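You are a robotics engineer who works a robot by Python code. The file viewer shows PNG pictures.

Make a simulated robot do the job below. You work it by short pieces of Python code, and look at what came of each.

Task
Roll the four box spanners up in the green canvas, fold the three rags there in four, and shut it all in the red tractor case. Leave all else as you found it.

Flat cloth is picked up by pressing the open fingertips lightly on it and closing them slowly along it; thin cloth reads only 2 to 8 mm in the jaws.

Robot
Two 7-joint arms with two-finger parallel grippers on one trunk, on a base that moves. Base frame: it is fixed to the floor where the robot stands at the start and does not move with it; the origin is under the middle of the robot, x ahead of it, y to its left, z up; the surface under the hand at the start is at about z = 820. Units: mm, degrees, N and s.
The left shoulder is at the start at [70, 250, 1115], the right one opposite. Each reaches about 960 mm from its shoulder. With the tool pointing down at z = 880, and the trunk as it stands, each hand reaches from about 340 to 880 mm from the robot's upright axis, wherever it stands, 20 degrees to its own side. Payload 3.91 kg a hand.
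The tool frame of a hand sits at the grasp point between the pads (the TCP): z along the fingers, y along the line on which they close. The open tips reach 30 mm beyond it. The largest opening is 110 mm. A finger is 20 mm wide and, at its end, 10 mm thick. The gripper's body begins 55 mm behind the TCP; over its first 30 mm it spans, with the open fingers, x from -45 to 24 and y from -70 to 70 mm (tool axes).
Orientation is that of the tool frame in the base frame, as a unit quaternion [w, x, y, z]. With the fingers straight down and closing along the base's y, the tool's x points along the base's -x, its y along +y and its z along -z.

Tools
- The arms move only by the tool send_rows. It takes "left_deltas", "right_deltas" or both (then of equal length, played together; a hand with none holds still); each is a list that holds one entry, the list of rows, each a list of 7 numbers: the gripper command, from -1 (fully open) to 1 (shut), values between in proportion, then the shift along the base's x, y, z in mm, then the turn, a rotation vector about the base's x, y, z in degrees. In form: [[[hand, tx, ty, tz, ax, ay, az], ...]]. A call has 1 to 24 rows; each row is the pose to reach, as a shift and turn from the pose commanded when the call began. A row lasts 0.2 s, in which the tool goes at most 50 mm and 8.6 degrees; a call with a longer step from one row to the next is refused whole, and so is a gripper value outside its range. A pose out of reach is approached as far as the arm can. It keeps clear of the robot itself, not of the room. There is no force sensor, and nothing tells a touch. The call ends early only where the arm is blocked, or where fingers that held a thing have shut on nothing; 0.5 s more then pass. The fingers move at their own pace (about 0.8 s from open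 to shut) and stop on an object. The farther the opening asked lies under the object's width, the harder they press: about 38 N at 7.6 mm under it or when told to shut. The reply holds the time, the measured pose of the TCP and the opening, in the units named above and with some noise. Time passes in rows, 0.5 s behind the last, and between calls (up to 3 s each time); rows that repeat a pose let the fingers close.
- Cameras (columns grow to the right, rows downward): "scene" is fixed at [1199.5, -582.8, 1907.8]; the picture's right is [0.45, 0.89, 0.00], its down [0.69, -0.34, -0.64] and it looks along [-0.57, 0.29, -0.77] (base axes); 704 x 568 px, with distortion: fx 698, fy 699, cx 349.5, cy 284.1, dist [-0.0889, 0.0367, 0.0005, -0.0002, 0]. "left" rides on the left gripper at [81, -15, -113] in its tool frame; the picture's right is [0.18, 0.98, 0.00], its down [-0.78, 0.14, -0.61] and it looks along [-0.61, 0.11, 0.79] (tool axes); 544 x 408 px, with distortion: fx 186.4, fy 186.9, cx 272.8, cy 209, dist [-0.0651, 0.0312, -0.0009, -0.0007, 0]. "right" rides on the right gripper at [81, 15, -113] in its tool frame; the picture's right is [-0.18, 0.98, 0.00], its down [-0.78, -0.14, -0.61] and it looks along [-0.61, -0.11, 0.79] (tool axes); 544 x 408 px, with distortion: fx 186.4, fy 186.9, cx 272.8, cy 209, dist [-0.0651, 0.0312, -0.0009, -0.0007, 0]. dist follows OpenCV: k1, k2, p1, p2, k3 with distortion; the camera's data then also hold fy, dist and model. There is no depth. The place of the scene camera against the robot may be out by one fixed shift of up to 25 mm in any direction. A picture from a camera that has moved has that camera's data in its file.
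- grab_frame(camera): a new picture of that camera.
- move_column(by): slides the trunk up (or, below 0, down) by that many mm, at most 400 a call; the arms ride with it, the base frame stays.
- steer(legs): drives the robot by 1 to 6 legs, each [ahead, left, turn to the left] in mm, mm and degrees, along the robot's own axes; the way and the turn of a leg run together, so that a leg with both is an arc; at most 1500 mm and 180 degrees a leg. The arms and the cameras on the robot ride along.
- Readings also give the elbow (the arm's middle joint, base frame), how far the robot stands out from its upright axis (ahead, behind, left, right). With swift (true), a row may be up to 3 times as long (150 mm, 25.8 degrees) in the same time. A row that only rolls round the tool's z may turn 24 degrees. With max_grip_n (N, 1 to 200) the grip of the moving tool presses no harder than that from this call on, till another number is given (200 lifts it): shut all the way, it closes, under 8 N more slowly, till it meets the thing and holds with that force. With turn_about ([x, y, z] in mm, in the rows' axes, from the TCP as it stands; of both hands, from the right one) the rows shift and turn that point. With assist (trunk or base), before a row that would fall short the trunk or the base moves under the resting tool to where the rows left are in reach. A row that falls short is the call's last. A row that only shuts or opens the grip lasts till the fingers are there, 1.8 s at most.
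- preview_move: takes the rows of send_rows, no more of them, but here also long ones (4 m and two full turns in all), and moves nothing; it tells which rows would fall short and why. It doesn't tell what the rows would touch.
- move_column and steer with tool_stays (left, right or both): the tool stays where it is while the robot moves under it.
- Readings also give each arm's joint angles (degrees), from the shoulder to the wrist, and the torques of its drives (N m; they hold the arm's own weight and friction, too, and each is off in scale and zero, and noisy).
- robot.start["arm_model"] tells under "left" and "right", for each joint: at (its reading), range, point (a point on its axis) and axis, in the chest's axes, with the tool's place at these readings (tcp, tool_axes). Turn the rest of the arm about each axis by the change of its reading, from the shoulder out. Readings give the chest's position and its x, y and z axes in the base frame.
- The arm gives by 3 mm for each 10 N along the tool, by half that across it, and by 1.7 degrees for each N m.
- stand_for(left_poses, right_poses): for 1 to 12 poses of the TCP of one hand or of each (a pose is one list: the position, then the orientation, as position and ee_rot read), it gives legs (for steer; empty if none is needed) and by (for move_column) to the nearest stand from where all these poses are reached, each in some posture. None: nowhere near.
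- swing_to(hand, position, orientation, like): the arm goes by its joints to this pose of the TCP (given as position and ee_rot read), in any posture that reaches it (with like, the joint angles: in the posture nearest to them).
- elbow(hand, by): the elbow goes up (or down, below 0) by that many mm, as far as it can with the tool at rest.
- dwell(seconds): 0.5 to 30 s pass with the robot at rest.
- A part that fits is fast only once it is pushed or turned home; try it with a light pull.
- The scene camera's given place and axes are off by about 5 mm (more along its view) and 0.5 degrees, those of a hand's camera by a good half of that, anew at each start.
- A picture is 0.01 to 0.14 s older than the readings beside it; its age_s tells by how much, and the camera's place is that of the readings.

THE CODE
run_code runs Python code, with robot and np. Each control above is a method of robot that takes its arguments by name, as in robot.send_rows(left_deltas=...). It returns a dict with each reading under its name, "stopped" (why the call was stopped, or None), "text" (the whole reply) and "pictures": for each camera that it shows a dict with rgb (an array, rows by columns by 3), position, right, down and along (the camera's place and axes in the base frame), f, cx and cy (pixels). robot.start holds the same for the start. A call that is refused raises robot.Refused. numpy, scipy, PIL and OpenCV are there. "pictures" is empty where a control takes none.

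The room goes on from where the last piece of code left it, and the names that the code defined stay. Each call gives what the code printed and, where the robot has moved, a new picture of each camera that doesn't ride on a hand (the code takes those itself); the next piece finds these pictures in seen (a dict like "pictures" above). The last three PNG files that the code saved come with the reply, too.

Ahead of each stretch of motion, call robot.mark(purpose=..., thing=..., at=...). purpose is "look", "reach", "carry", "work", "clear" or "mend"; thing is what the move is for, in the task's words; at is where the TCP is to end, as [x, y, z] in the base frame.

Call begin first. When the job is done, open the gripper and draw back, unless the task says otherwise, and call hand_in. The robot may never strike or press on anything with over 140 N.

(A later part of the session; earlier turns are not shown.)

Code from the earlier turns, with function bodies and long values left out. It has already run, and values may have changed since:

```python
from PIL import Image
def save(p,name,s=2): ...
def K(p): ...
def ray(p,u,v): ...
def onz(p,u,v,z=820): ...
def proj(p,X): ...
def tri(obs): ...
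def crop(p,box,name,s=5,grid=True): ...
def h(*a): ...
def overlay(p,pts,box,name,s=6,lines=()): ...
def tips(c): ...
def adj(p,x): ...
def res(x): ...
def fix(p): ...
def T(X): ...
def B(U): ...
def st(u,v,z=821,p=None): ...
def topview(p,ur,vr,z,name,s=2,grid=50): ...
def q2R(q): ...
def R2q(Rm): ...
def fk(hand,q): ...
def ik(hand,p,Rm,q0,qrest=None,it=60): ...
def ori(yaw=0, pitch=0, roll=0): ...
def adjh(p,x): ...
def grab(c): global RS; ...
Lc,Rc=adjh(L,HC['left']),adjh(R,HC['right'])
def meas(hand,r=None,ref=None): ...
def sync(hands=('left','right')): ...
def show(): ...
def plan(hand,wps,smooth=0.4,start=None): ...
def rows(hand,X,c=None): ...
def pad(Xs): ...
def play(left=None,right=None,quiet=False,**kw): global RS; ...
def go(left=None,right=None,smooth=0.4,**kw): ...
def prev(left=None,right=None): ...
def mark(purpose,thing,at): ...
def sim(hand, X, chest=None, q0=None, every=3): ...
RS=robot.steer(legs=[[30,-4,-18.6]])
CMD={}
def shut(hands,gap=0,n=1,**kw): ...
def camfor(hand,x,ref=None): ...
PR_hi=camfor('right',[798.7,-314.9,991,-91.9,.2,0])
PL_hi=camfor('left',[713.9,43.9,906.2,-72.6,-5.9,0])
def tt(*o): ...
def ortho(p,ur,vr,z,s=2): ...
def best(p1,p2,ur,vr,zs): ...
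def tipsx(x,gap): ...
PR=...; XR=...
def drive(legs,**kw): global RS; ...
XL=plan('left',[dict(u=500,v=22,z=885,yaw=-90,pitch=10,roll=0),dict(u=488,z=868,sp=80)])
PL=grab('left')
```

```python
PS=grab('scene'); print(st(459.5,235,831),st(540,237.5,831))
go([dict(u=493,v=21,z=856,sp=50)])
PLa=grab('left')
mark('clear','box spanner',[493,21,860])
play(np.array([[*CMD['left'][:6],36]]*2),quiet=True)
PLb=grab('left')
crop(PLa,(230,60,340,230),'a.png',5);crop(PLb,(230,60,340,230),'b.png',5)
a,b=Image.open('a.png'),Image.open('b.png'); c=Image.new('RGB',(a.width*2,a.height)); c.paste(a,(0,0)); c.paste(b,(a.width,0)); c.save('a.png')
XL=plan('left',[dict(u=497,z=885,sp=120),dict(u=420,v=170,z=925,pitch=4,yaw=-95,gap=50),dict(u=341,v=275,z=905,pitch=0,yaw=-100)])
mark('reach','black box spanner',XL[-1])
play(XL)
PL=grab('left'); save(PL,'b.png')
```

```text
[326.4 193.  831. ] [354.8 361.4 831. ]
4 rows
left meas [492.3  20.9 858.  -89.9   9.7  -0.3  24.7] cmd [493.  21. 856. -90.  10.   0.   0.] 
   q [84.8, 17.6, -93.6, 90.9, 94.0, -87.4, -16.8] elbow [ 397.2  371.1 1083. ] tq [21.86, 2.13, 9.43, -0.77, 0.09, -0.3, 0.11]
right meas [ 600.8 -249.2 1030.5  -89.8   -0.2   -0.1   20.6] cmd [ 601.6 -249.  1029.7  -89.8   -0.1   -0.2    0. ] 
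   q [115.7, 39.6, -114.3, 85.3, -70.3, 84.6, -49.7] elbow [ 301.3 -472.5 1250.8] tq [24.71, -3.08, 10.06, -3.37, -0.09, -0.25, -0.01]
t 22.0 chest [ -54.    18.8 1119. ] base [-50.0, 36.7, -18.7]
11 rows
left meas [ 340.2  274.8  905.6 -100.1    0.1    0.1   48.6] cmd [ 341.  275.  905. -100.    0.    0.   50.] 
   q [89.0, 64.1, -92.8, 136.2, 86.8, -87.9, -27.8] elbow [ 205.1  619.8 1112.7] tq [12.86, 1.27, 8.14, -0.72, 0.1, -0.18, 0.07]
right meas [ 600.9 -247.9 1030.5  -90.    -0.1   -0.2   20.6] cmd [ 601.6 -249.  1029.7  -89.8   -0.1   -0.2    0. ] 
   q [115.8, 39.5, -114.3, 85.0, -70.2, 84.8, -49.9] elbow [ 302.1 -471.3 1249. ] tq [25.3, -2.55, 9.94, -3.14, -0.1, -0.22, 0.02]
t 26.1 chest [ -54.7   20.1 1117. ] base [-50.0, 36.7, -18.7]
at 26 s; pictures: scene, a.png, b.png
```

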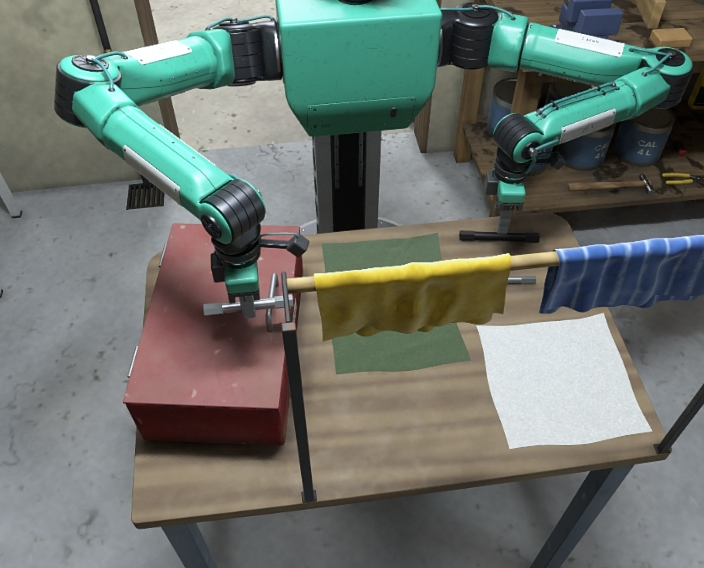

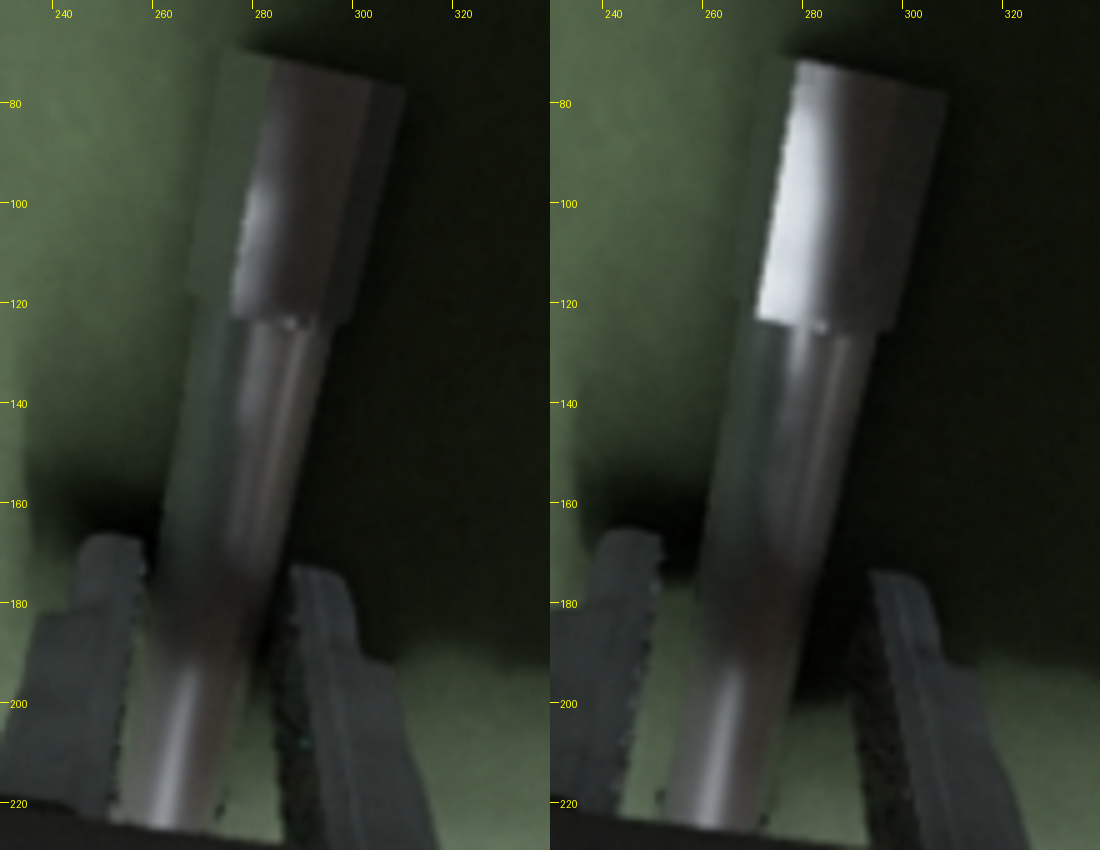

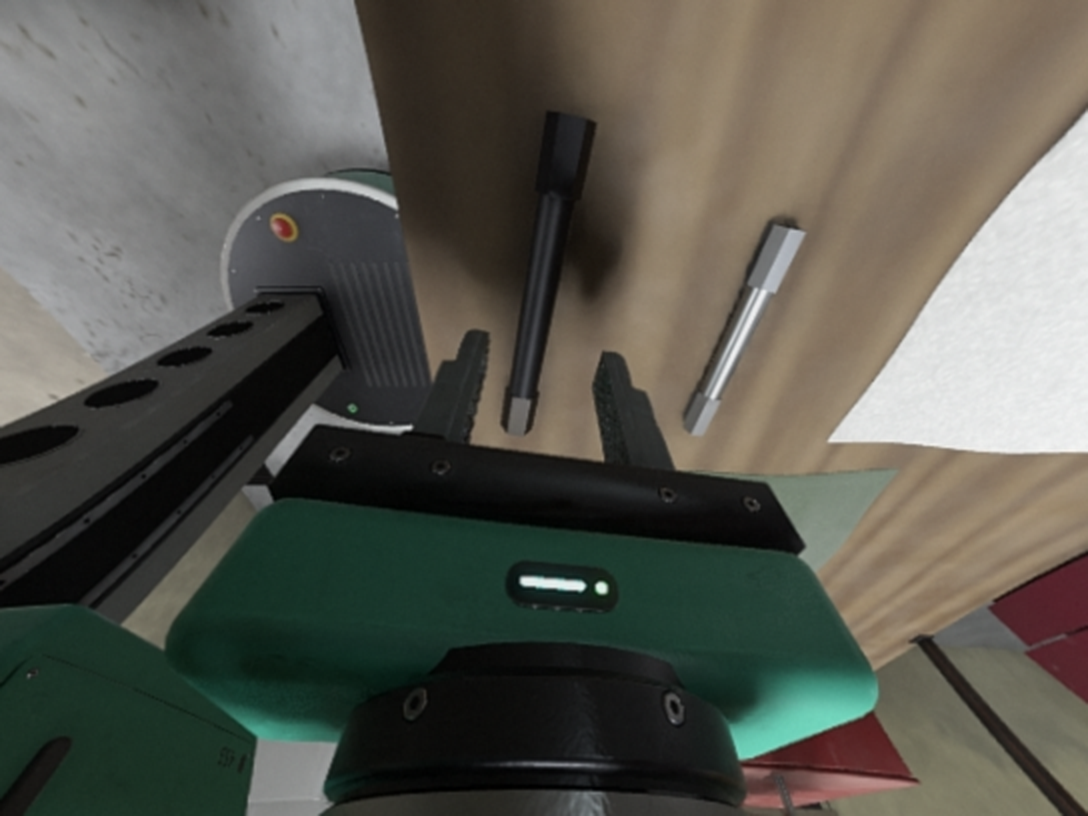

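```python
for z in (824,828,832):
    a,b=T(onz(PL,*h(571,116),z)),T(onz(PL,*h(517,432),z)); c,d=T(onz(PL,*h(789,226),z)),T(onz(PL,*h(694,431),z))
    print(z,'black',a,b,(a+b)/2,np.degrees(np.arctan2(*(a-b)[[1,0]])),'w',np.linalg.norm(onz(PL,*h(546,111),z)-onz(PL,*h(596,122),z)),'small',c,d,(c+d)/2,np.degrees(np.arctan2(*(c-d)[[1,0]])),'w',np.linalg.norm(onz(PL,*h(772,223),z)-onz(PL,*h(805,231),z)))
print('white NR',tt((Lc,*h(431,146)),(PL,*h(828,442))))
print('rod on canvas',T(onz(PLb,292,75,829)),T(onz(PLb,262,222,829)))
```

```text
824 black [352.3 361.7 824. ] [322.  188.9 824. ] [337.2 275.3 824. ] 80.06229566510251 w 21.470216203749956 small [461.3 320.8 824. ] [445.7 189.9 824. ] [453.5 255.4 824. ] 83.2016495015079 w 18.219962540712004
828 black [352.1 361.6 828. ] [322.4 192.3 828. ] [337.3 276.9 828. ] 80.06229566510252 w 21.03614583075418 small [458.9 321.5 828. ] [443.6 193.3 828. ] [451.3 257.4 828. ] 83.20164950150789 w 17.851603607529327
832 black [351.9 361.5 832. ] [322.8 195.6 832. ] [337.3 278.5 832. ] 80.06229566510255 w 20.60207545775847 small [456.5 322.2 832. ] [441.5 196.7 832. ] [449.  259.4 832. ] 83.20164950150789 w 17.483244674346537
white NR (array([557.1, 174.8, 816.9]), [2.0, 2.0])
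rod on canvas [487.7  99.1 829. ] [487.1 -28.4 829. ]
at 26 s; pictures: none, as the robot has not moved
```

```python
go([dict(u=338,v=276,z=865,yaw=-99.9,gap=40,sp=110),dict(z=849.5,sp=50)])
shut(['left'],max_grip_n=25)
if RS['left_finger_gap']>18:
    XL=plan('left',[dict(z=890,u=345,v=265,sp=130),dict(u=440,v=130,z=915,yaw=-93),dict(u=526,v=22,z=895,yaw=-90),dict(v=21,z=880,sp=80)])
    mark('carry','black box spanner',[525,21,853])
    play(XL)
    PL=grab('left'); save(PL,'b.png'); topview(PL,(420,600),(-100,160),829,'a.png',4,grid=20)
```

```text
6 rows
left meas [ 337.4  275.5  849.9 -100.1    0.2    0.1   41.5] cmd [338.  276.  849.5 -99.9   0.    0.   40. ] 
   q [83.8, 63.7, -97.9, 135.2, 78.4, -82.6, -27.4] elbow [ 206.3  619.  1094.1] tq [11.99, 2.75, 7.47, -0.1, 0.02, -0.2, 0.06]
right meas [ 600.9 -248.  1030.4  -90.    -0.1   -0.2   20.6] cmd [ 601.6 -249.  1029.7  -89.8   -0.1   -0.2    0. ] 
   q [115.7, 39.5, -114.3, 85.0, -70.2, 84.8, -49.9] elbow [ 302.1 -471.3 1249. ] tq [25.26, -2.73, 10.11, -3.28, -0.1, -0.22, 0.03]
t 27.7 chest [ -54.7   20.1 1117.3] base [-50.0, 36.7, -18.7]
1 rows
left meas [ 337.   275.9  850.2 -100.1    0.1    0.1   21.6] cmd [338.  276.  849.5 -99.9   0.    0.    0. ] 
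   q [83.8, 63.8, -97.8, 135.4, 78.3, -82.6, -27.5] elbow [ 205.2  619.7 1094.2] tq [12.78, 3.75, 8.0, 0.69, 0.14, -0.21, 0.04]
right meas [ 601.  -248.  1030.4  -89.8   -0.1   -0.2   20.6] cmd [ 601.6 -249.  1029.7  -89.8   -0.1   -0.2    0. ] 
   q [115.7, 39.5, -114.3, 85.0, -70.2, 84.8, -49.9] elbow [ 302.1 -471.3 1249. ] tq [25.24, -2.71, 10.11, -2.97, -0.1, -0.2, 0.03]
t 29.0 chest [ -54.5   20.  1117.3] base [-50.0, 36.7, -18.7]
12 rows
left meas [524.9  20.7 880.1 -90.4  -0.2  -0.3  21.6] cmd [526.  21. 880. -90.   0.   0.   0.] 
   q [86.9, 17.8, -92.4, 91.5, 86.6, -86.3, -16.3] elbow [ 397.9  372.5 1095. ] tq [22.92, 1.76, 11.53, -0.54, 0.01, -0.16, 0.03]
right meas [ 601.  -249.1 1030.1  -90.    -0.1   -0.2   20.6] cmd [ 601.6 -249.  1029.7  -89.8   -0.1   -0.2    0. ] 
   q [115.8, 39.6, -114.3, 85.2, -70.2, 84.8, -49.8] elbow [ 301.2 -472.4 1248.9] tq [25.0, -3.06, 10.07, -3.11, -0.13, -0.21, 0.01]
t 32.4 chest [ -53.6   18.9 1117.2] base [-50.0, 36.7, -18.7]
at 32 s; pictures: scene, b.png, a.png
```

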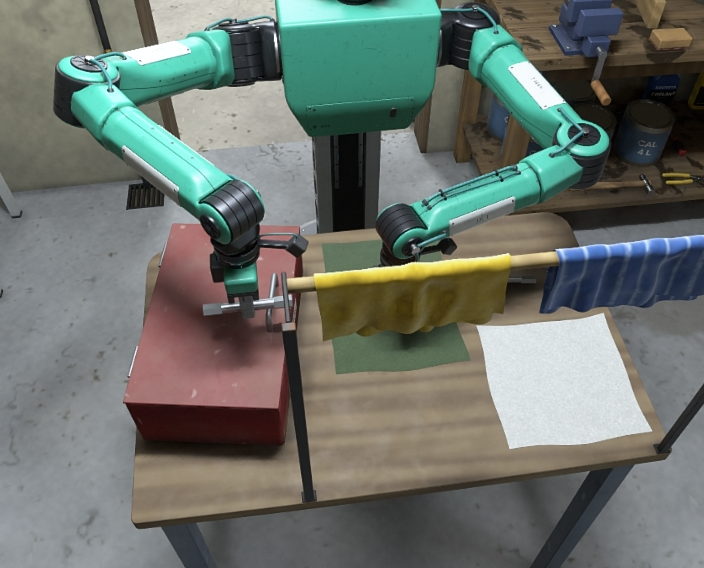

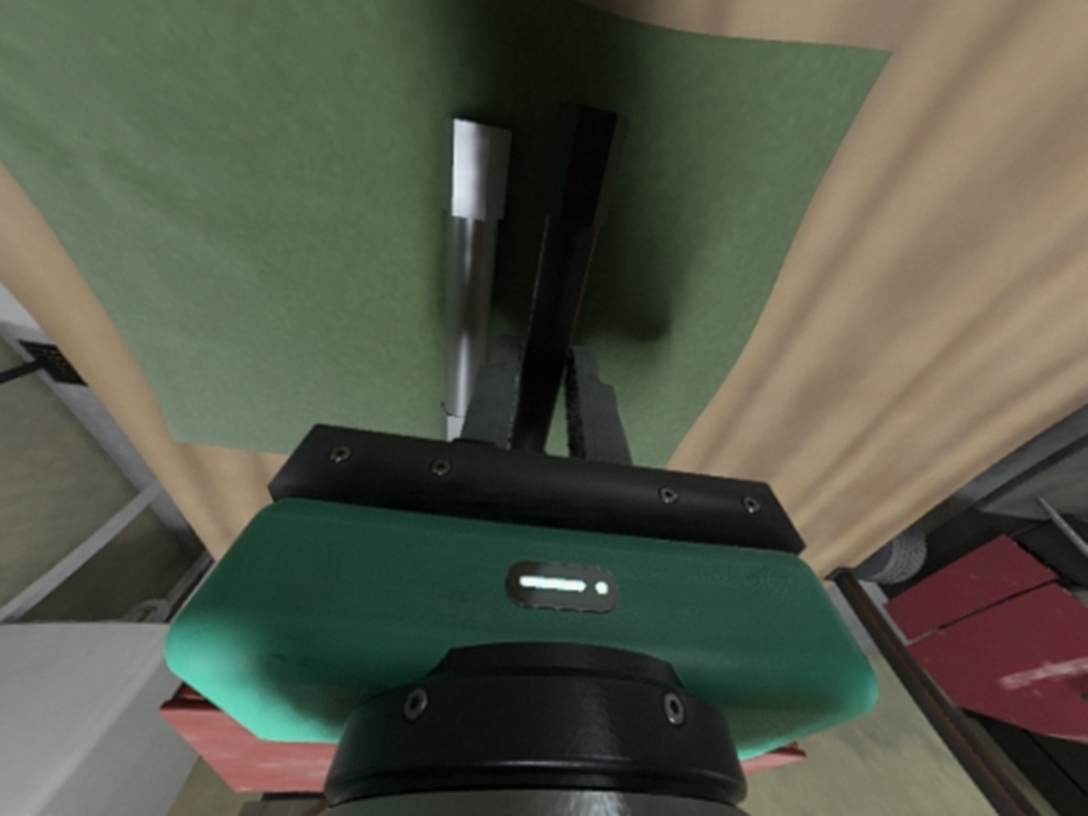

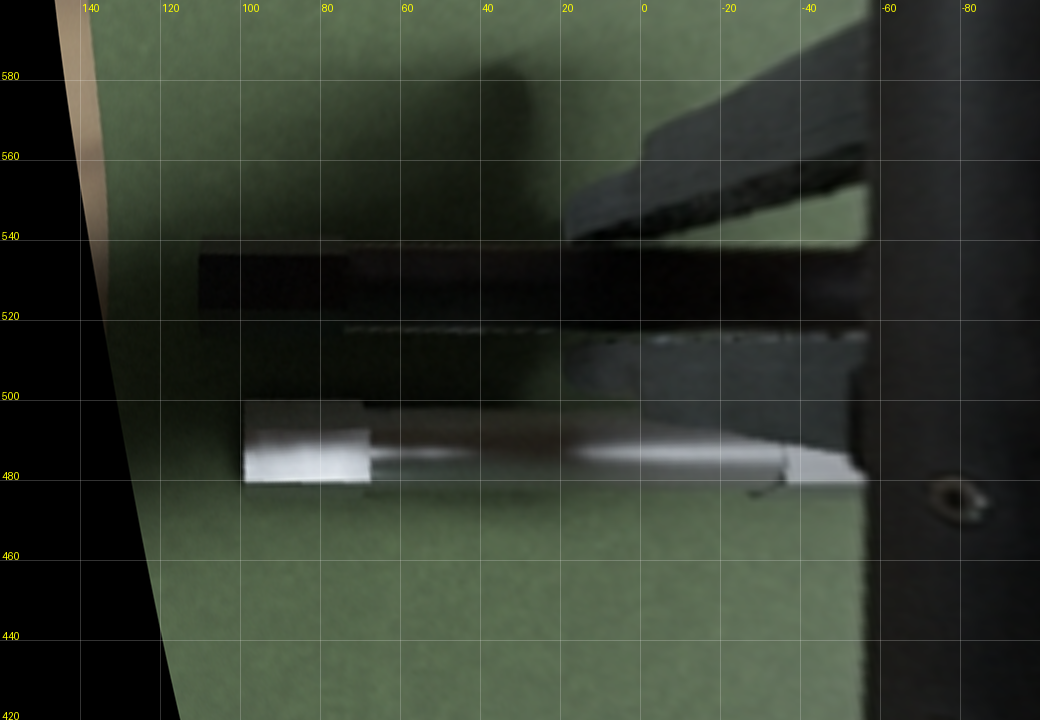

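```python
go([dict(u=526,z=852.5,sp=50)])
mark('work','box spanners',[499,21,854])
play(np.array([[*CMD['left'][:6],27]]*1),quiet=True)
go([dict(z=882,sp=90),dict(u=508,gap=76,t=0.5),dict(z=854,sp=70)],smooth=0.3)
PL=grab('left'); topview(PL,(420,600),(-100,160),829,'a.png',4,grid=20)
```

```text
5 rows
left meas [525.7  21.1 853.3 -89.8  -0.   -0.2  21.6] cmd [526.   21.  852.5 -90.    0.    0.    0. ] 
   q [85.0, 17.5, -94.2, 90.6, 84.9, -84.0, -16.2] elbow [ 397.7  370.3 1085.1] tq [23.64, 1.37, 10.82, 0.55, -0.05, -0.19, 0.05]
right meas [ 601.1 -249.  1029.9  -89.8   -0.1   -0.2   20.6] cmd [ 601.6 -249.  1029.7  -89.8   -0.1   -0.2    0. ] 
   q [115.7, 39.7, -114.4, 85.3, -70.4, 84.5, -49.7] elbow [ 301.4 -472.4 1251. ] tq [25.17, -2.63, 10.28, -3.32, -0.06, -0.13, 0.0]
t 33.6 chest [ -53.8   18.8 1119.8] base [-50.0, 36.7, -18.7]
8 rows
left meas [507.5  21.2 854.7 -89.8   0.1   0.1  76.3] cmd [508.  21. 854. -90.   0.   0.  76.] 
   q [84.5, 18.3, -93.7, 94.0, 84.2, -84.9, -13.6] elbow [ 395.9  375.1 1082.1] tq [21.98, 2.07, 10.77, -0.95, -0.1, -0.01, 0.09]
right meas [ 600.9 -249.  1030.1  -89.8   -0.1   -0.2   20.6] cmd [ 601.6 -249.  1029.7  -89.8   -0.1   -0.2    0. ] 
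   q [115.7, 39.6, -114.4, 85.3, -70.3, 84.5, -49.7] elbow [ 301.4 -472.4 1251. ] tq [25.22, -2.53, 10.1, -3.26, -0.11, -0.21, 0.01]
t 36.3 chest [ -54.1   18.7 1119.8] base [-50.0, 36.7, -18.7]
at 36 s; pictures: scene, a.png
```

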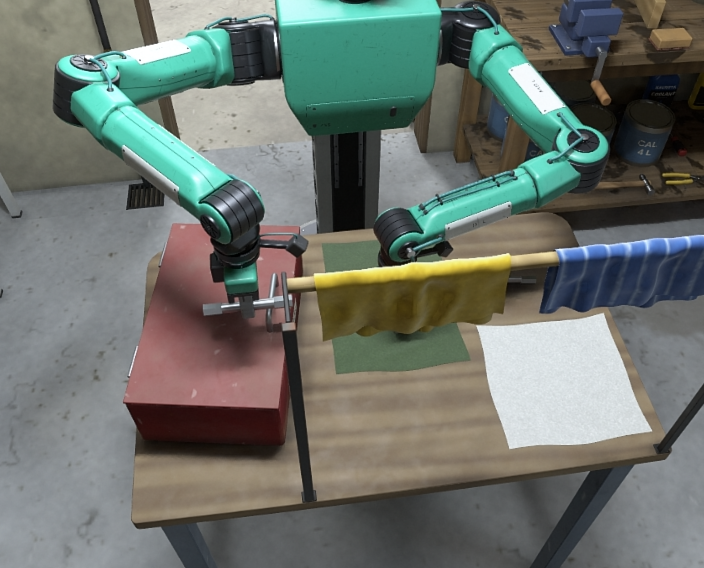

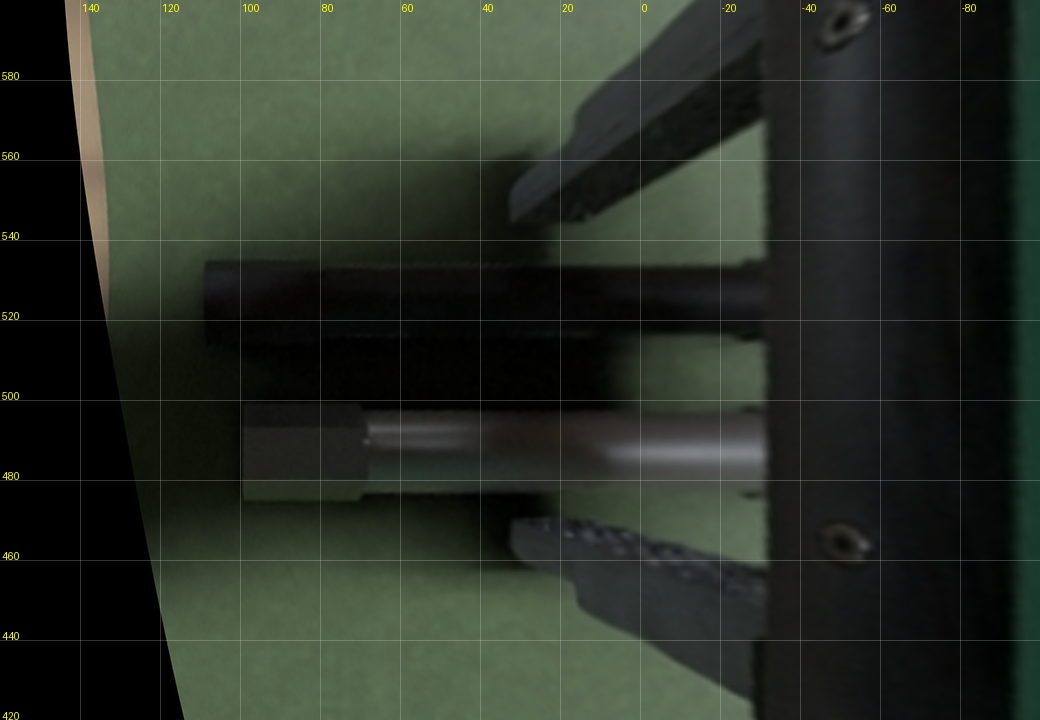

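```python
go([dict(u=499,gap=47,t=1.2)],smooth=0.2,max_grip_n=10)
PL=grab('left'); topview(PL,(420,660),(-100,160),829,'a.png',4,grid=20)
```

```text
7 rows
left meas [498.1  20.9 854.4 -90.    0.1   0.1  46.9] cmd [499.  21. 854. -90.   0.   0.  47.] 
   q [85.0, 18.6, -94.4, 95.7, 84.5, -84.5, -12.1] elbow [ 395.5  376.8 1085. ] tq [21.64, 1.81, 10.69, 0.21, 0.22, -0.03, 0.04]
right meas [ 601.  -249.1 1030.1  -89.8   -0.1   -0.2   20.6] cmd [ 601.6 -249.  1029.7  -89.8   -0.1   -0.2    0. ] 
   q [115.7, 39.6, -114.3, 85.3, -70.3, 84.6, -49.8] elbow [ 301.4 -472.4 1251. ] tq [25.05, -2.7, 10.25, -3.1, -0.08, -0.22, 0.0]
t 38.4 chest [ -54.    18.7 1119.4] base [-50.0, 36.7, -18.7]
at 38 s; pictures: scene, a.png
```

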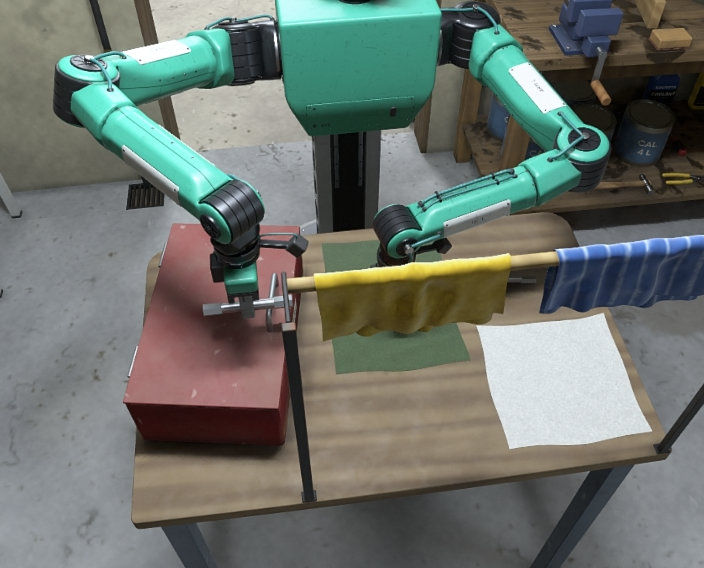

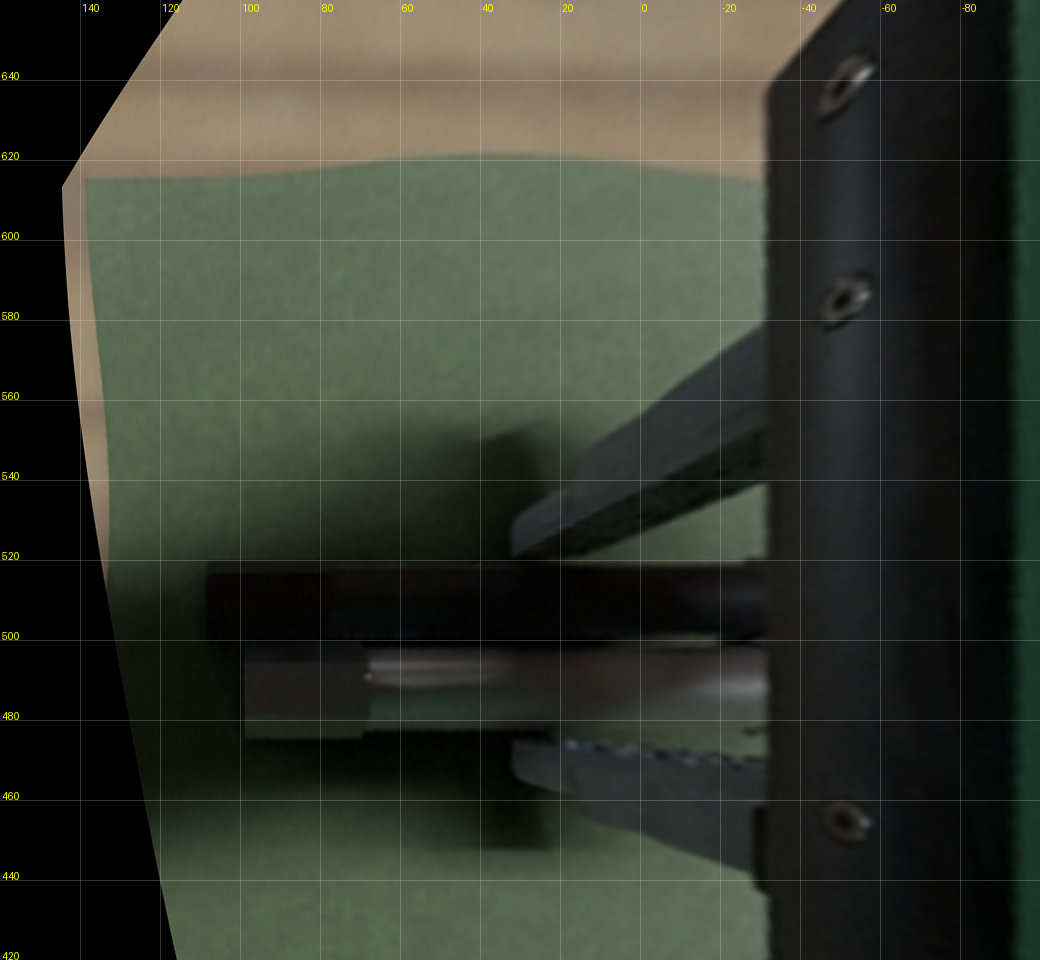

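```python
mark('reach','small box spanner',[453,257,885])
XL=plan('left',[dict(gap=56,t=0.2),dict(z=885,sp=110),dict(u=470,v=170,z=915,yaw=-94,gap=40),dict(u=453.5,v=256,z=890,yaw=-96.8)])
XR=plan('right',[dict(t=0.9),dict(u=540,v=-90,z=1020,yaw=-90,pitch=0,roll=0),dict(u=514,v=5,z=940),dict(u=512,v=18,z=895,sp=110)])
sim('right',XR); prev(XL,XR)
```

```text
[ 601.6 -249.  1029.7  -89.8   -0.1   -0.2] q [ 115.   39. -115.   84.  -70.   84.  -50.] err 0.0 elbow [ 306. -470. 1249.]
[ 601.6 -249.  1029.7  -89.8   -0.1   -0.2] q [ 115.   39. -115.   84.  -70.   84.  -50.] err 0.0 elbow [ 306. -470. 1249.]
[ 577.8 -187.6 1026.   -89.9   -0.1   -0.1] q [ 115.   36. -114.   89.  -69.   83.  -42.] err 0.0 elbow [ 318. -449. 1257.]
[ 534.7  -70.  1001.7  -90.    -0.    -0. ] q [ 114.   25. -112.   95.  -69.   78.  -27.] err 0.0 elbow [ 352. -384. 1264.]
[513.5   8.8 924.7 -90.    0.    0. ] q [ 108.   15. -114.   94.  -73.   70.  -18.] err 0.0 elbow [ 386. -318. 1233.]
[512.  18. 895. -90.   0.   0.] q [ 105.   14. -115.   93.  -75.   68.  -17.] err 0.0 elbow [ 393. -307. 1218.]
every row is in reach
at 38 s; pictures: scene
```

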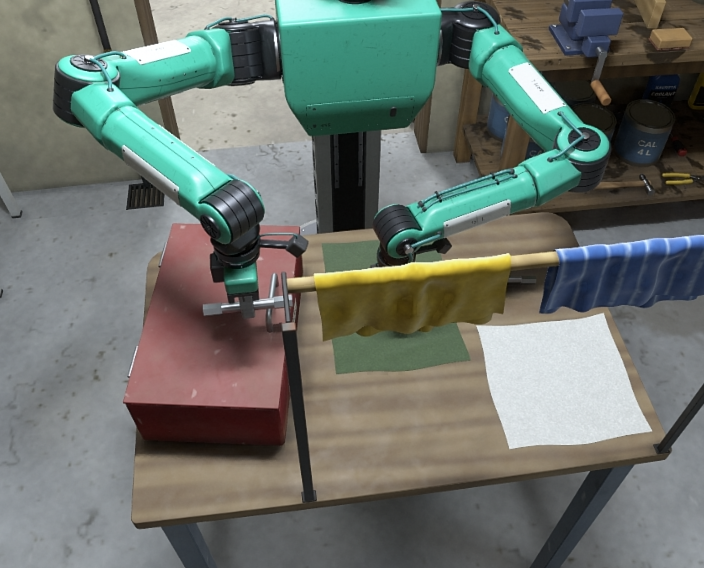

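```python
play(XL,XR)
PL,PR=grab('left'),grab('right')
topview(PL,(400,520),(150,350),824,'a.png',4,grid=20); topview(PR,(440,560),(-80,150),836,'b.png',4,grid=20); save(PR,'right.png')
```

```text
16 rows
left meas [453.1 255.9 890.7 -96.6  -0.2   0.1  41. ] cmd [453.5 256.  890.  -96.8   0.    0.   40. ] 
   q [88.0, 53.2, -93.3, 116.9, 86.2, -86.1, -32.7] elbow [ 267.9  577.6 1109. ] tq [16.87, 1.66, 9.84, 0.0, 0.01, -0.17, 0.12]
right meas [511.   18.7 895.3 -90.    0.   -0.   20.6] cmd [512.  18. 895. -90.   0.   0.   0.] 
   q [105.9, 13.8, -115.1, 93.9, -75.1, 68.4, -16.4] elbow [ 389.9 -308.7 1219. ] tq [25.77, 2.04, 9.83, -2.5, -0.06, -0.21, -0.01]
t 42.6 chest [ -54.2   20.8 1118.8] base [-50.0, 36.7, -18.7]
at 43 s; pictures: scene, a.png, b.png, right.png
```

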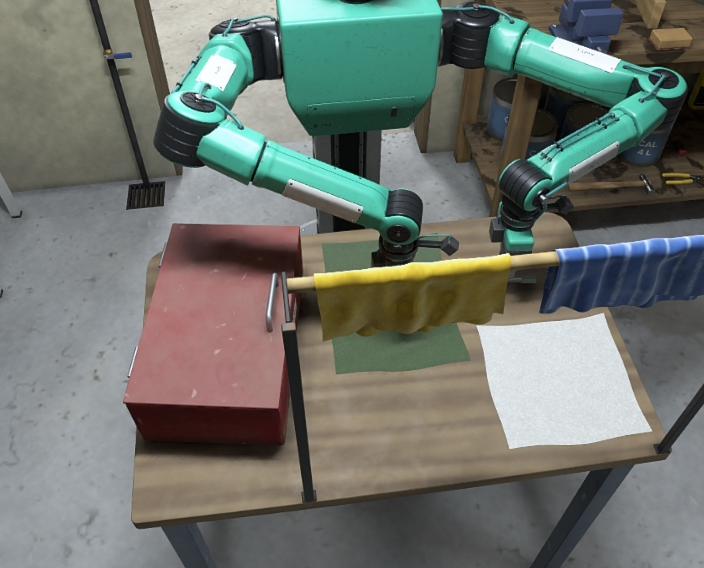

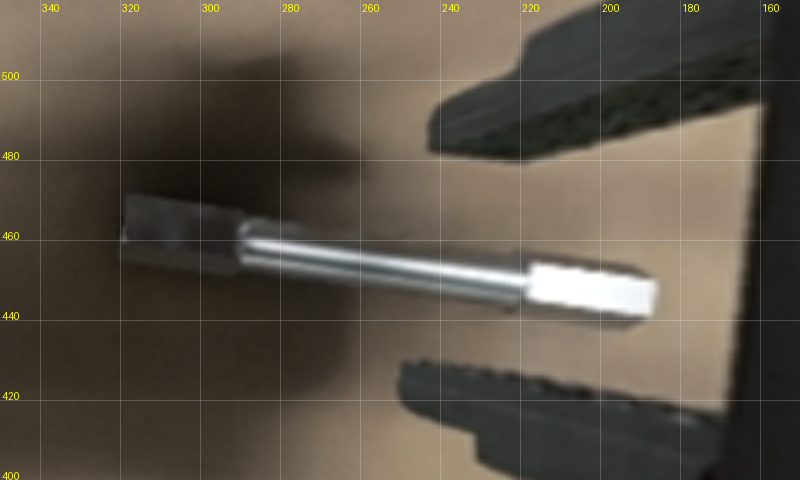

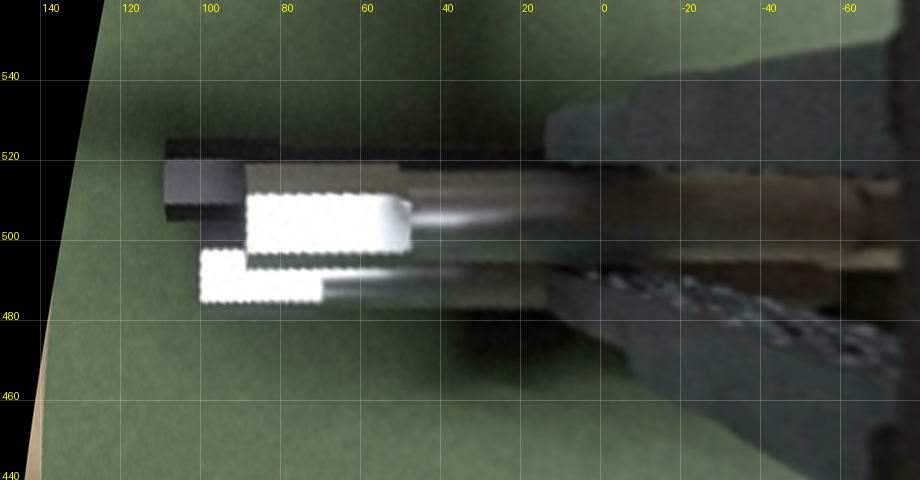

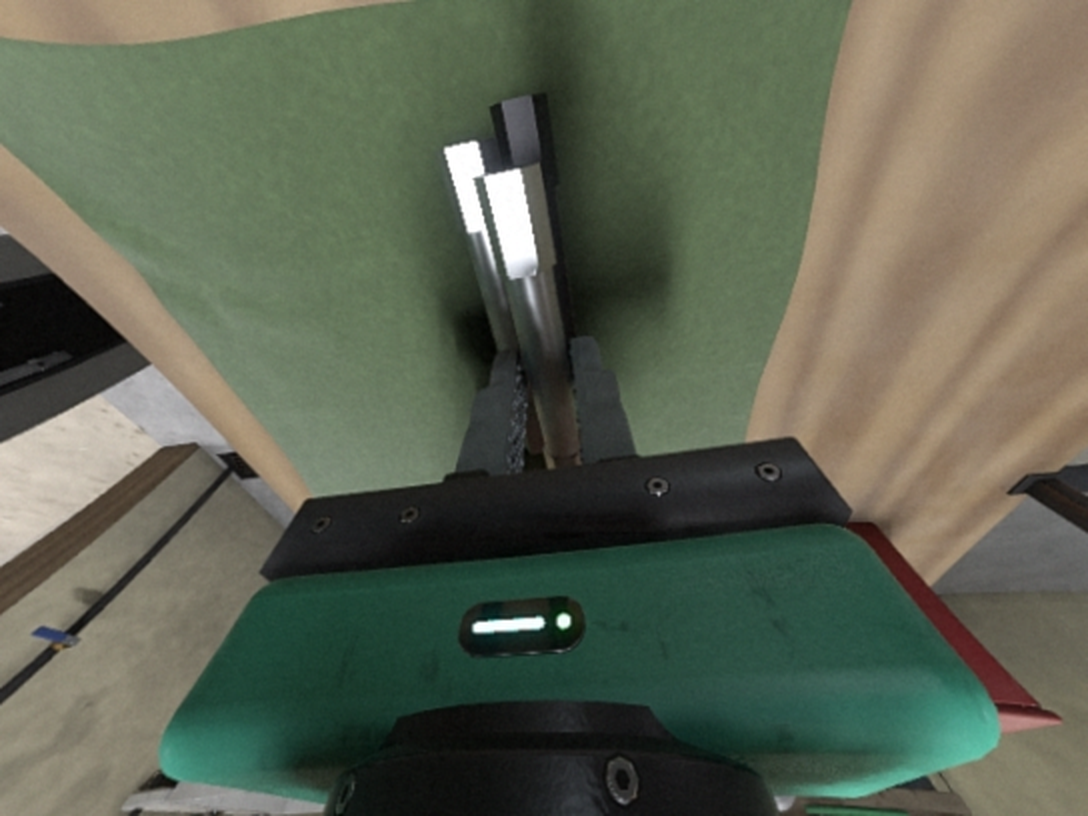

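```python
mark('carry','box spanner',[518,21,868])
go([dict(u=455,v=254,z=862,gap=34,sp=90),dict(z=849.5,sp=40)],[dict(u=518.3,v=21,z=878,pitch=2,sp=50),dict(z=868,sp=25)])
PR=grab('right'); topview(PR,(440,560),(-80,150),845,'b.png',4,grid=20)
```

```text
6 rows
left meas [454.1 253.6 850.2 -96.6  -0.1  -0.1  34.9] cmd [455.  254.  849.5 -96.8   0.    0.   34. ] 
   q [84.0, 52.4, -94.8, 115.6, 82.3, -82.9, -32.6] elbow [ 269.9  574.  1090.2] tq [17.15, 2.92, 9.63, -0.22, -0.02, -0.11, 0.04]
right meas [518.   21.3 869.1 -89.9   1.9   0.1  20.6] cmd [518.3  21.  868.  -90.    2.    0.    0. ] 
   q [102.8, 12.8, -115.6, 90.7, -75.0, 68.1, -18.4] elbow [ 396.2 -302.5 1198. ] tq [25.85, 1.18, 9.47, -2.07, -0.14, -0.29, 0.04]
t 44.1 chest [ -54.2   20.9 1118.8] base [-50.0, 36.7, -18.7]
at 44 s; pictures: scene, b.png
```

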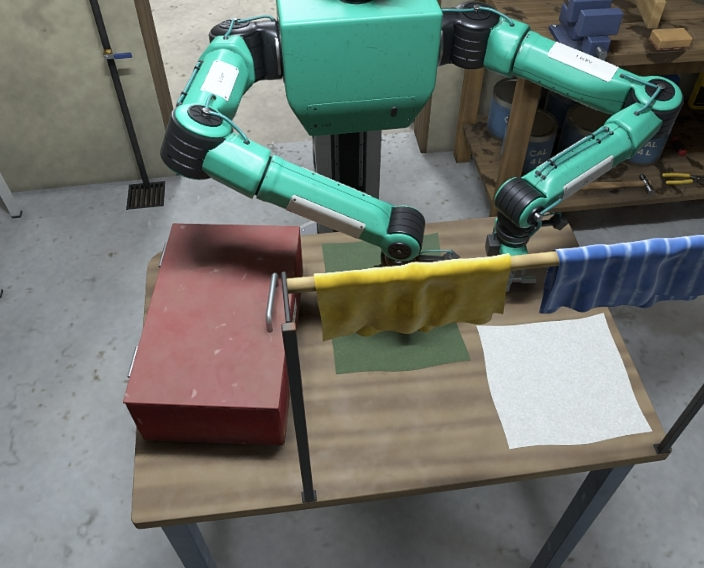

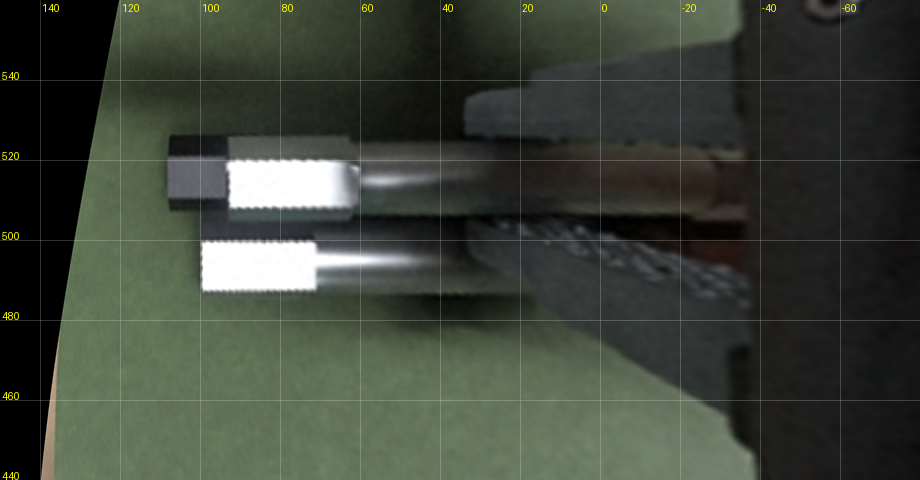

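```python
mark('clear','box spanner',[590,-170,1020])
play(np.array([[*CMD['left'][:6],0]]*2),np.array([[*CMD['right'][:6],25],[*CMD['right'][:6],30]]),max_grip_n=25)
if RS['left_finger_gap']>15:
    XR=plan('right',[dict(z=915,sp=110),dict(u=560,v=-70,z=1000,pitch=0,gap=46),dict(u=590,v=-170,z=1030)])
    XL=plan('left',[dict(t=0.3),dict(z=890,sp=110),dict(u=470,v=150,z=915,yaw=-92,sp=150),dict(u=484,v=21,z=900,yaw=-90,sp=150)])
    mark('carry','small box spanner',[486,21,885])
    play(XL,XR)
    PL=grab('left'); topview(PL,(440,560),(-80,150),850,'b.png',4,grid=20); save(PL,'left.png')
```

```text
2 rows
left meas [454.4 253.6 850.2 -96.6   0.1  -0.2  16.3] cmd [455.  254.  849.5 -96.8   0.    0.    0. ] 
   q [84.0, 52.4, -94.7, 115.5, 82.5, -82.8, -32.8] elbow [ 269.9  574.  1090.2] tq [16.8, 2.47, 9.71, 0.01, 0.16, -0.14, 0.0]
right meas [517.8  21.4 869.  -89.9   2.    0.   30.4] cmd [518.3  21.  868.  -90.    2.    0.   30. ] 
   q [102.8, 12.7, -115.6, 90.5, -74.9, 68.2, -18.5] elbow [ 396.9 -301.2 1197.9] tq [25.95, 1.27, 9.48, -2.15, -0.07, -0.22, 0.02]
t 45.7 chest [ -54.3   20.9 1118.8] base [-50.0, 36.7, -18.7]
14 rows
left meas [483.8  20.4 900.3 -90.1   0.1  -0.1  16.3] cmd [484.  21. 900. -90.   0.   0.   0.] 
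   q [88.7, 19.3, -92.1, 99.3, 88.1, -87.5, -9.9] elbow [ 395.7  382.2 1109. ] tq [22.35, 1.73, 11.04, -0.33, -0.02, -0.13, 0.02]
right meas [ 590.  -169.7 1030.5  -90.     0.1   -0.1   44.5] cmd [ 590. -170. 1030.  -90.    0.    0.   46.] 
   q [115.2, 32.8, -112.5, 86.9, -68.8, 83.4, -41.5] elbow [ 326.  -432.7 1259. ] tq [24.78, -1.58, 9.61, -3.28, -0.1, -0.19, 0.04]
t 49.5 chest [ -54.    19.4 1117.9] base [-50.0, 36.7, -18.7]
at 49 s; pictures: scene, b.png, left.png
```

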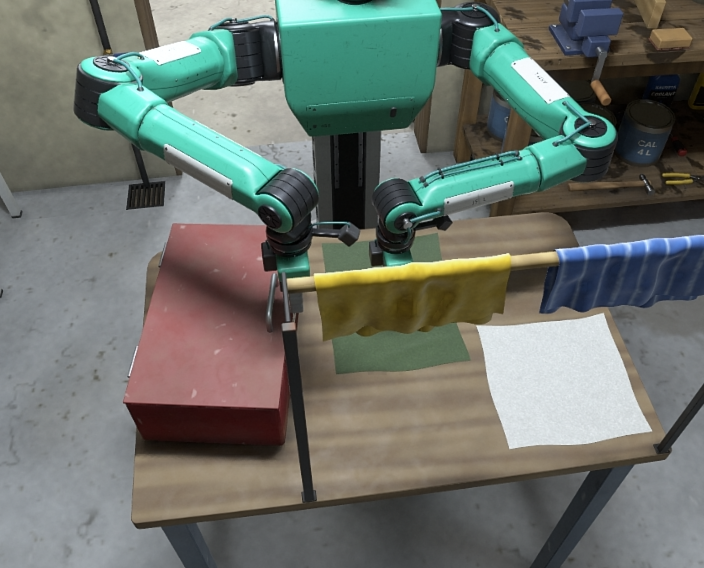

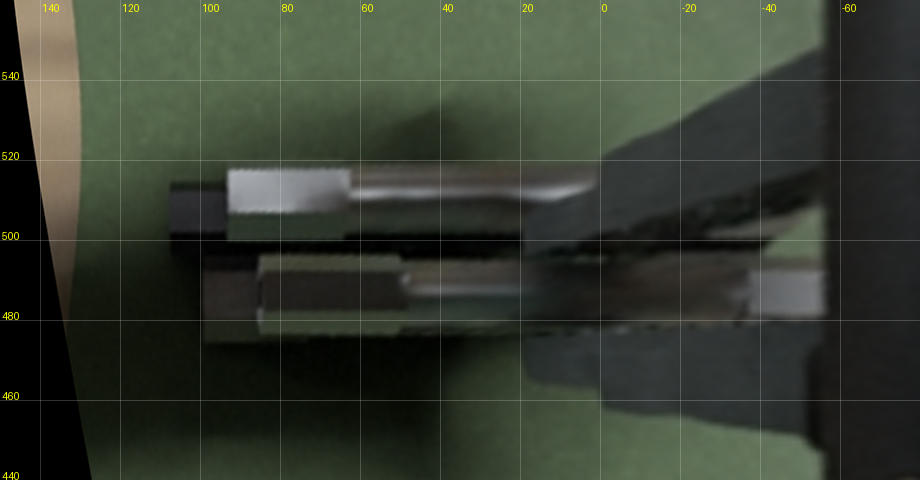

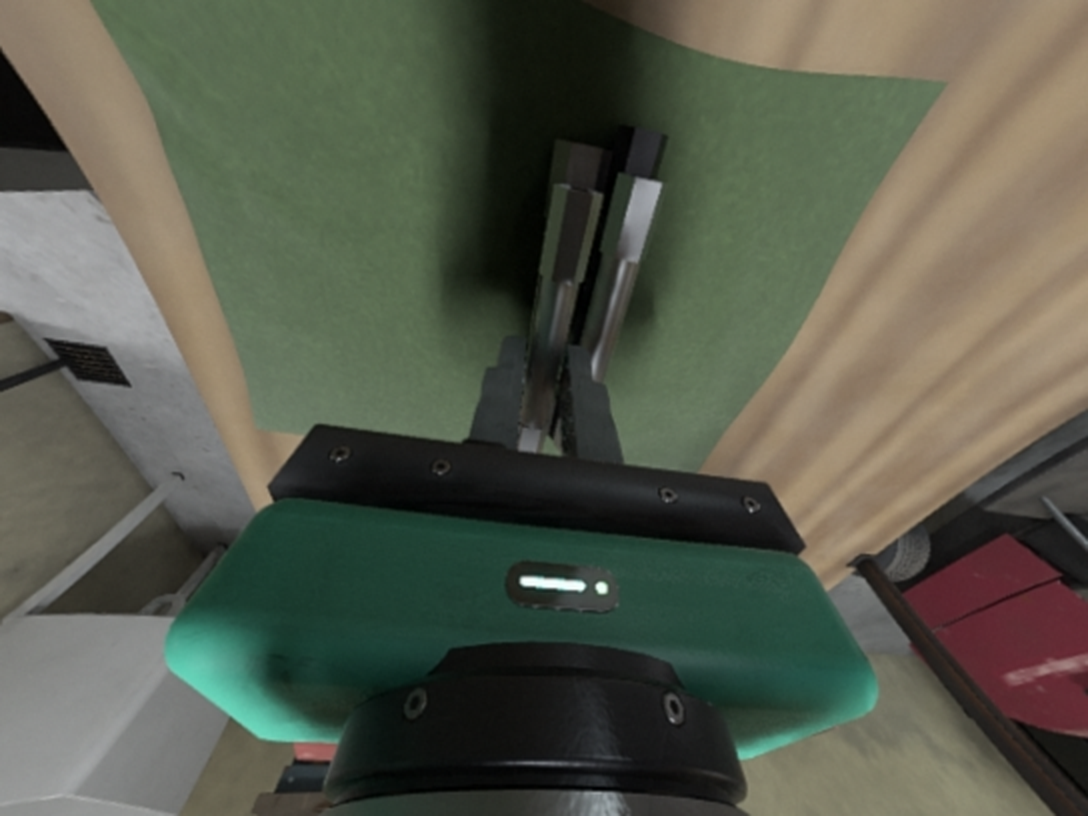

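```python
go([dict(u=486,z=881.5,sp=30)])
mark('clear','small box spanner',[484,21,915])
c=CMD['left'].copy(); c[6]=21; c[0]-=1.5
play(np.array([c,c]),quiet=True)
PL=grab('left'); topview(PL,(440,560),(-80,150),850,'b.png',4,grid=20); crop(PL,(230,50,370,230),'a.png',5)
```

```text
6 rows
left meas [485.2  20.1 881.7 -90.1   0.1  -0.1  16.3] cmd [486.   21.  881.5 -90.    0.    0.    0. ] 
   q [87.2, 19.1, -93.0, 98.7, 86.5, -86.3, -10.1] elbow [ 396.1  381.2 1098. ] tq [22.36, 0.82, 10.6, -0.49, -0.02, -0.16, 0.03]
right meas [ 589.  -169.8 1030.3  -90.     0.1   -0.1   44.5] cmd [ 590. -170. 1030.  -90.    0.    0.   46.] 
   q [115.2, 32.9, -112.5, 87.1, -68.8, 83.4, -41.5] elbow [ 326.  -432.7 1259. ] tq [25.06, -1.32, 9.57, -3.27, -0.11, -0.21, 0.0]
t 50.8 chest [ -54.1   19.3 1117.9] base [-50.0, 36.7, -18.7]
at 52 s; pictures: scene, b.png, a.png
```

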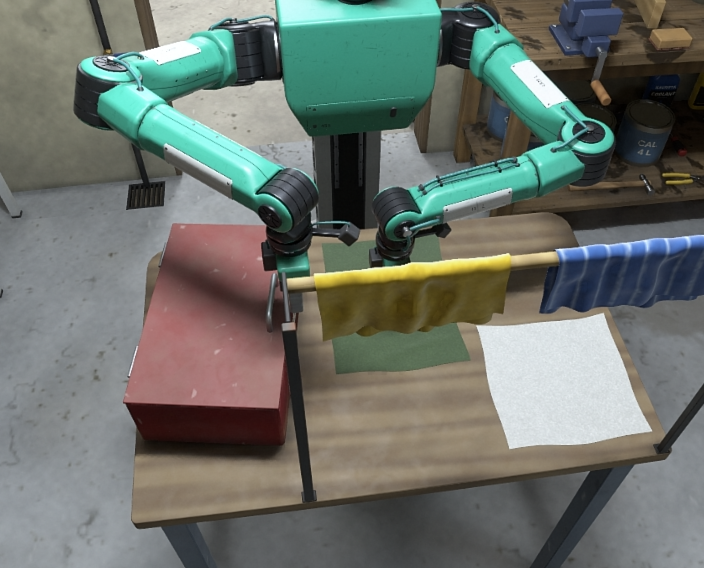

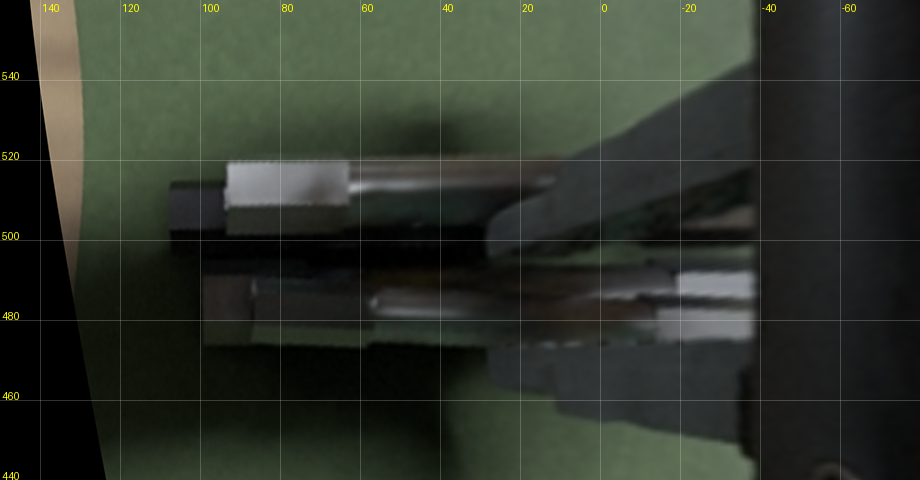

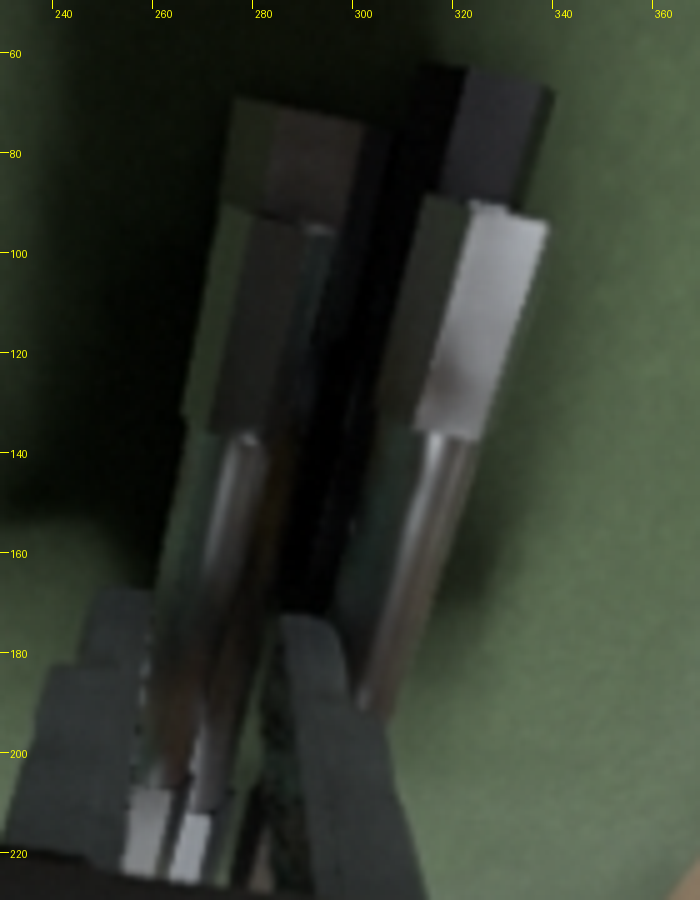

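```python
def tipw(ut,zt,pitch,gap,side,**k):
    p=np.radians(pitch); zt_=np.array([-np.sin(p),-np.cos(p)]); yd=np.array([np.cos(p),-np.sin(p)])
    c=np.array([ut,zt])-30*zt_-side*gap/2*yd
    return dict(u=c[0],z=c[1],pitch=pitch,gap=gap,**k)
mark('mend','small box spanner',[492,21,885])
go([tipw(474,850,-16,21,-1,t=0.5),tipw(474,848.5,-20,36,-1,t=0.4),tipw(481.5,848.5,-20,36,-1,t=0.6)],smooth=0.2)
PL=grab('left'); topview(PL,(440,560),(-80,150),850,'b.png',4,grid=20); crop(PL,(230,50,400,230),'a.png',5)
```

```text
9 rows
left meas [487.5  20.6 882.9 -90.  -20.1  -0.   35.4] cmd [488.2  21.  882.8 -90.  -20.    0.   36. ] 
   q [89.5, 20.0, -98.1, 109.1, 66.3, -82.7, 2.2] elbow [ 394.2  386.7 1114. ] tq [20.77, 1.42, 10.18, -0.62, -0.33, -0.01, 0.01]
right meas [ 589.  -169.8 1030.1  -90.     0.1   -0.1   44.5] cmd [ 590. -170. 1030.  -90.    0.    0.   46.] 
   q [115.1, 32.9, -112.6, 87.2, -68.9, 83.2, -41.4] elbow [ 326.1 -432.6 1260. ] tq [25.28, -1.02, 9.75, -3.22, -0.1, -0.22, 0.02]
t 53.8 chest [ -54.    19.4 1119.7] base [-50.0, 36.7, -18.7]
at 54 s; pictures: scene, b.png, a.png
```

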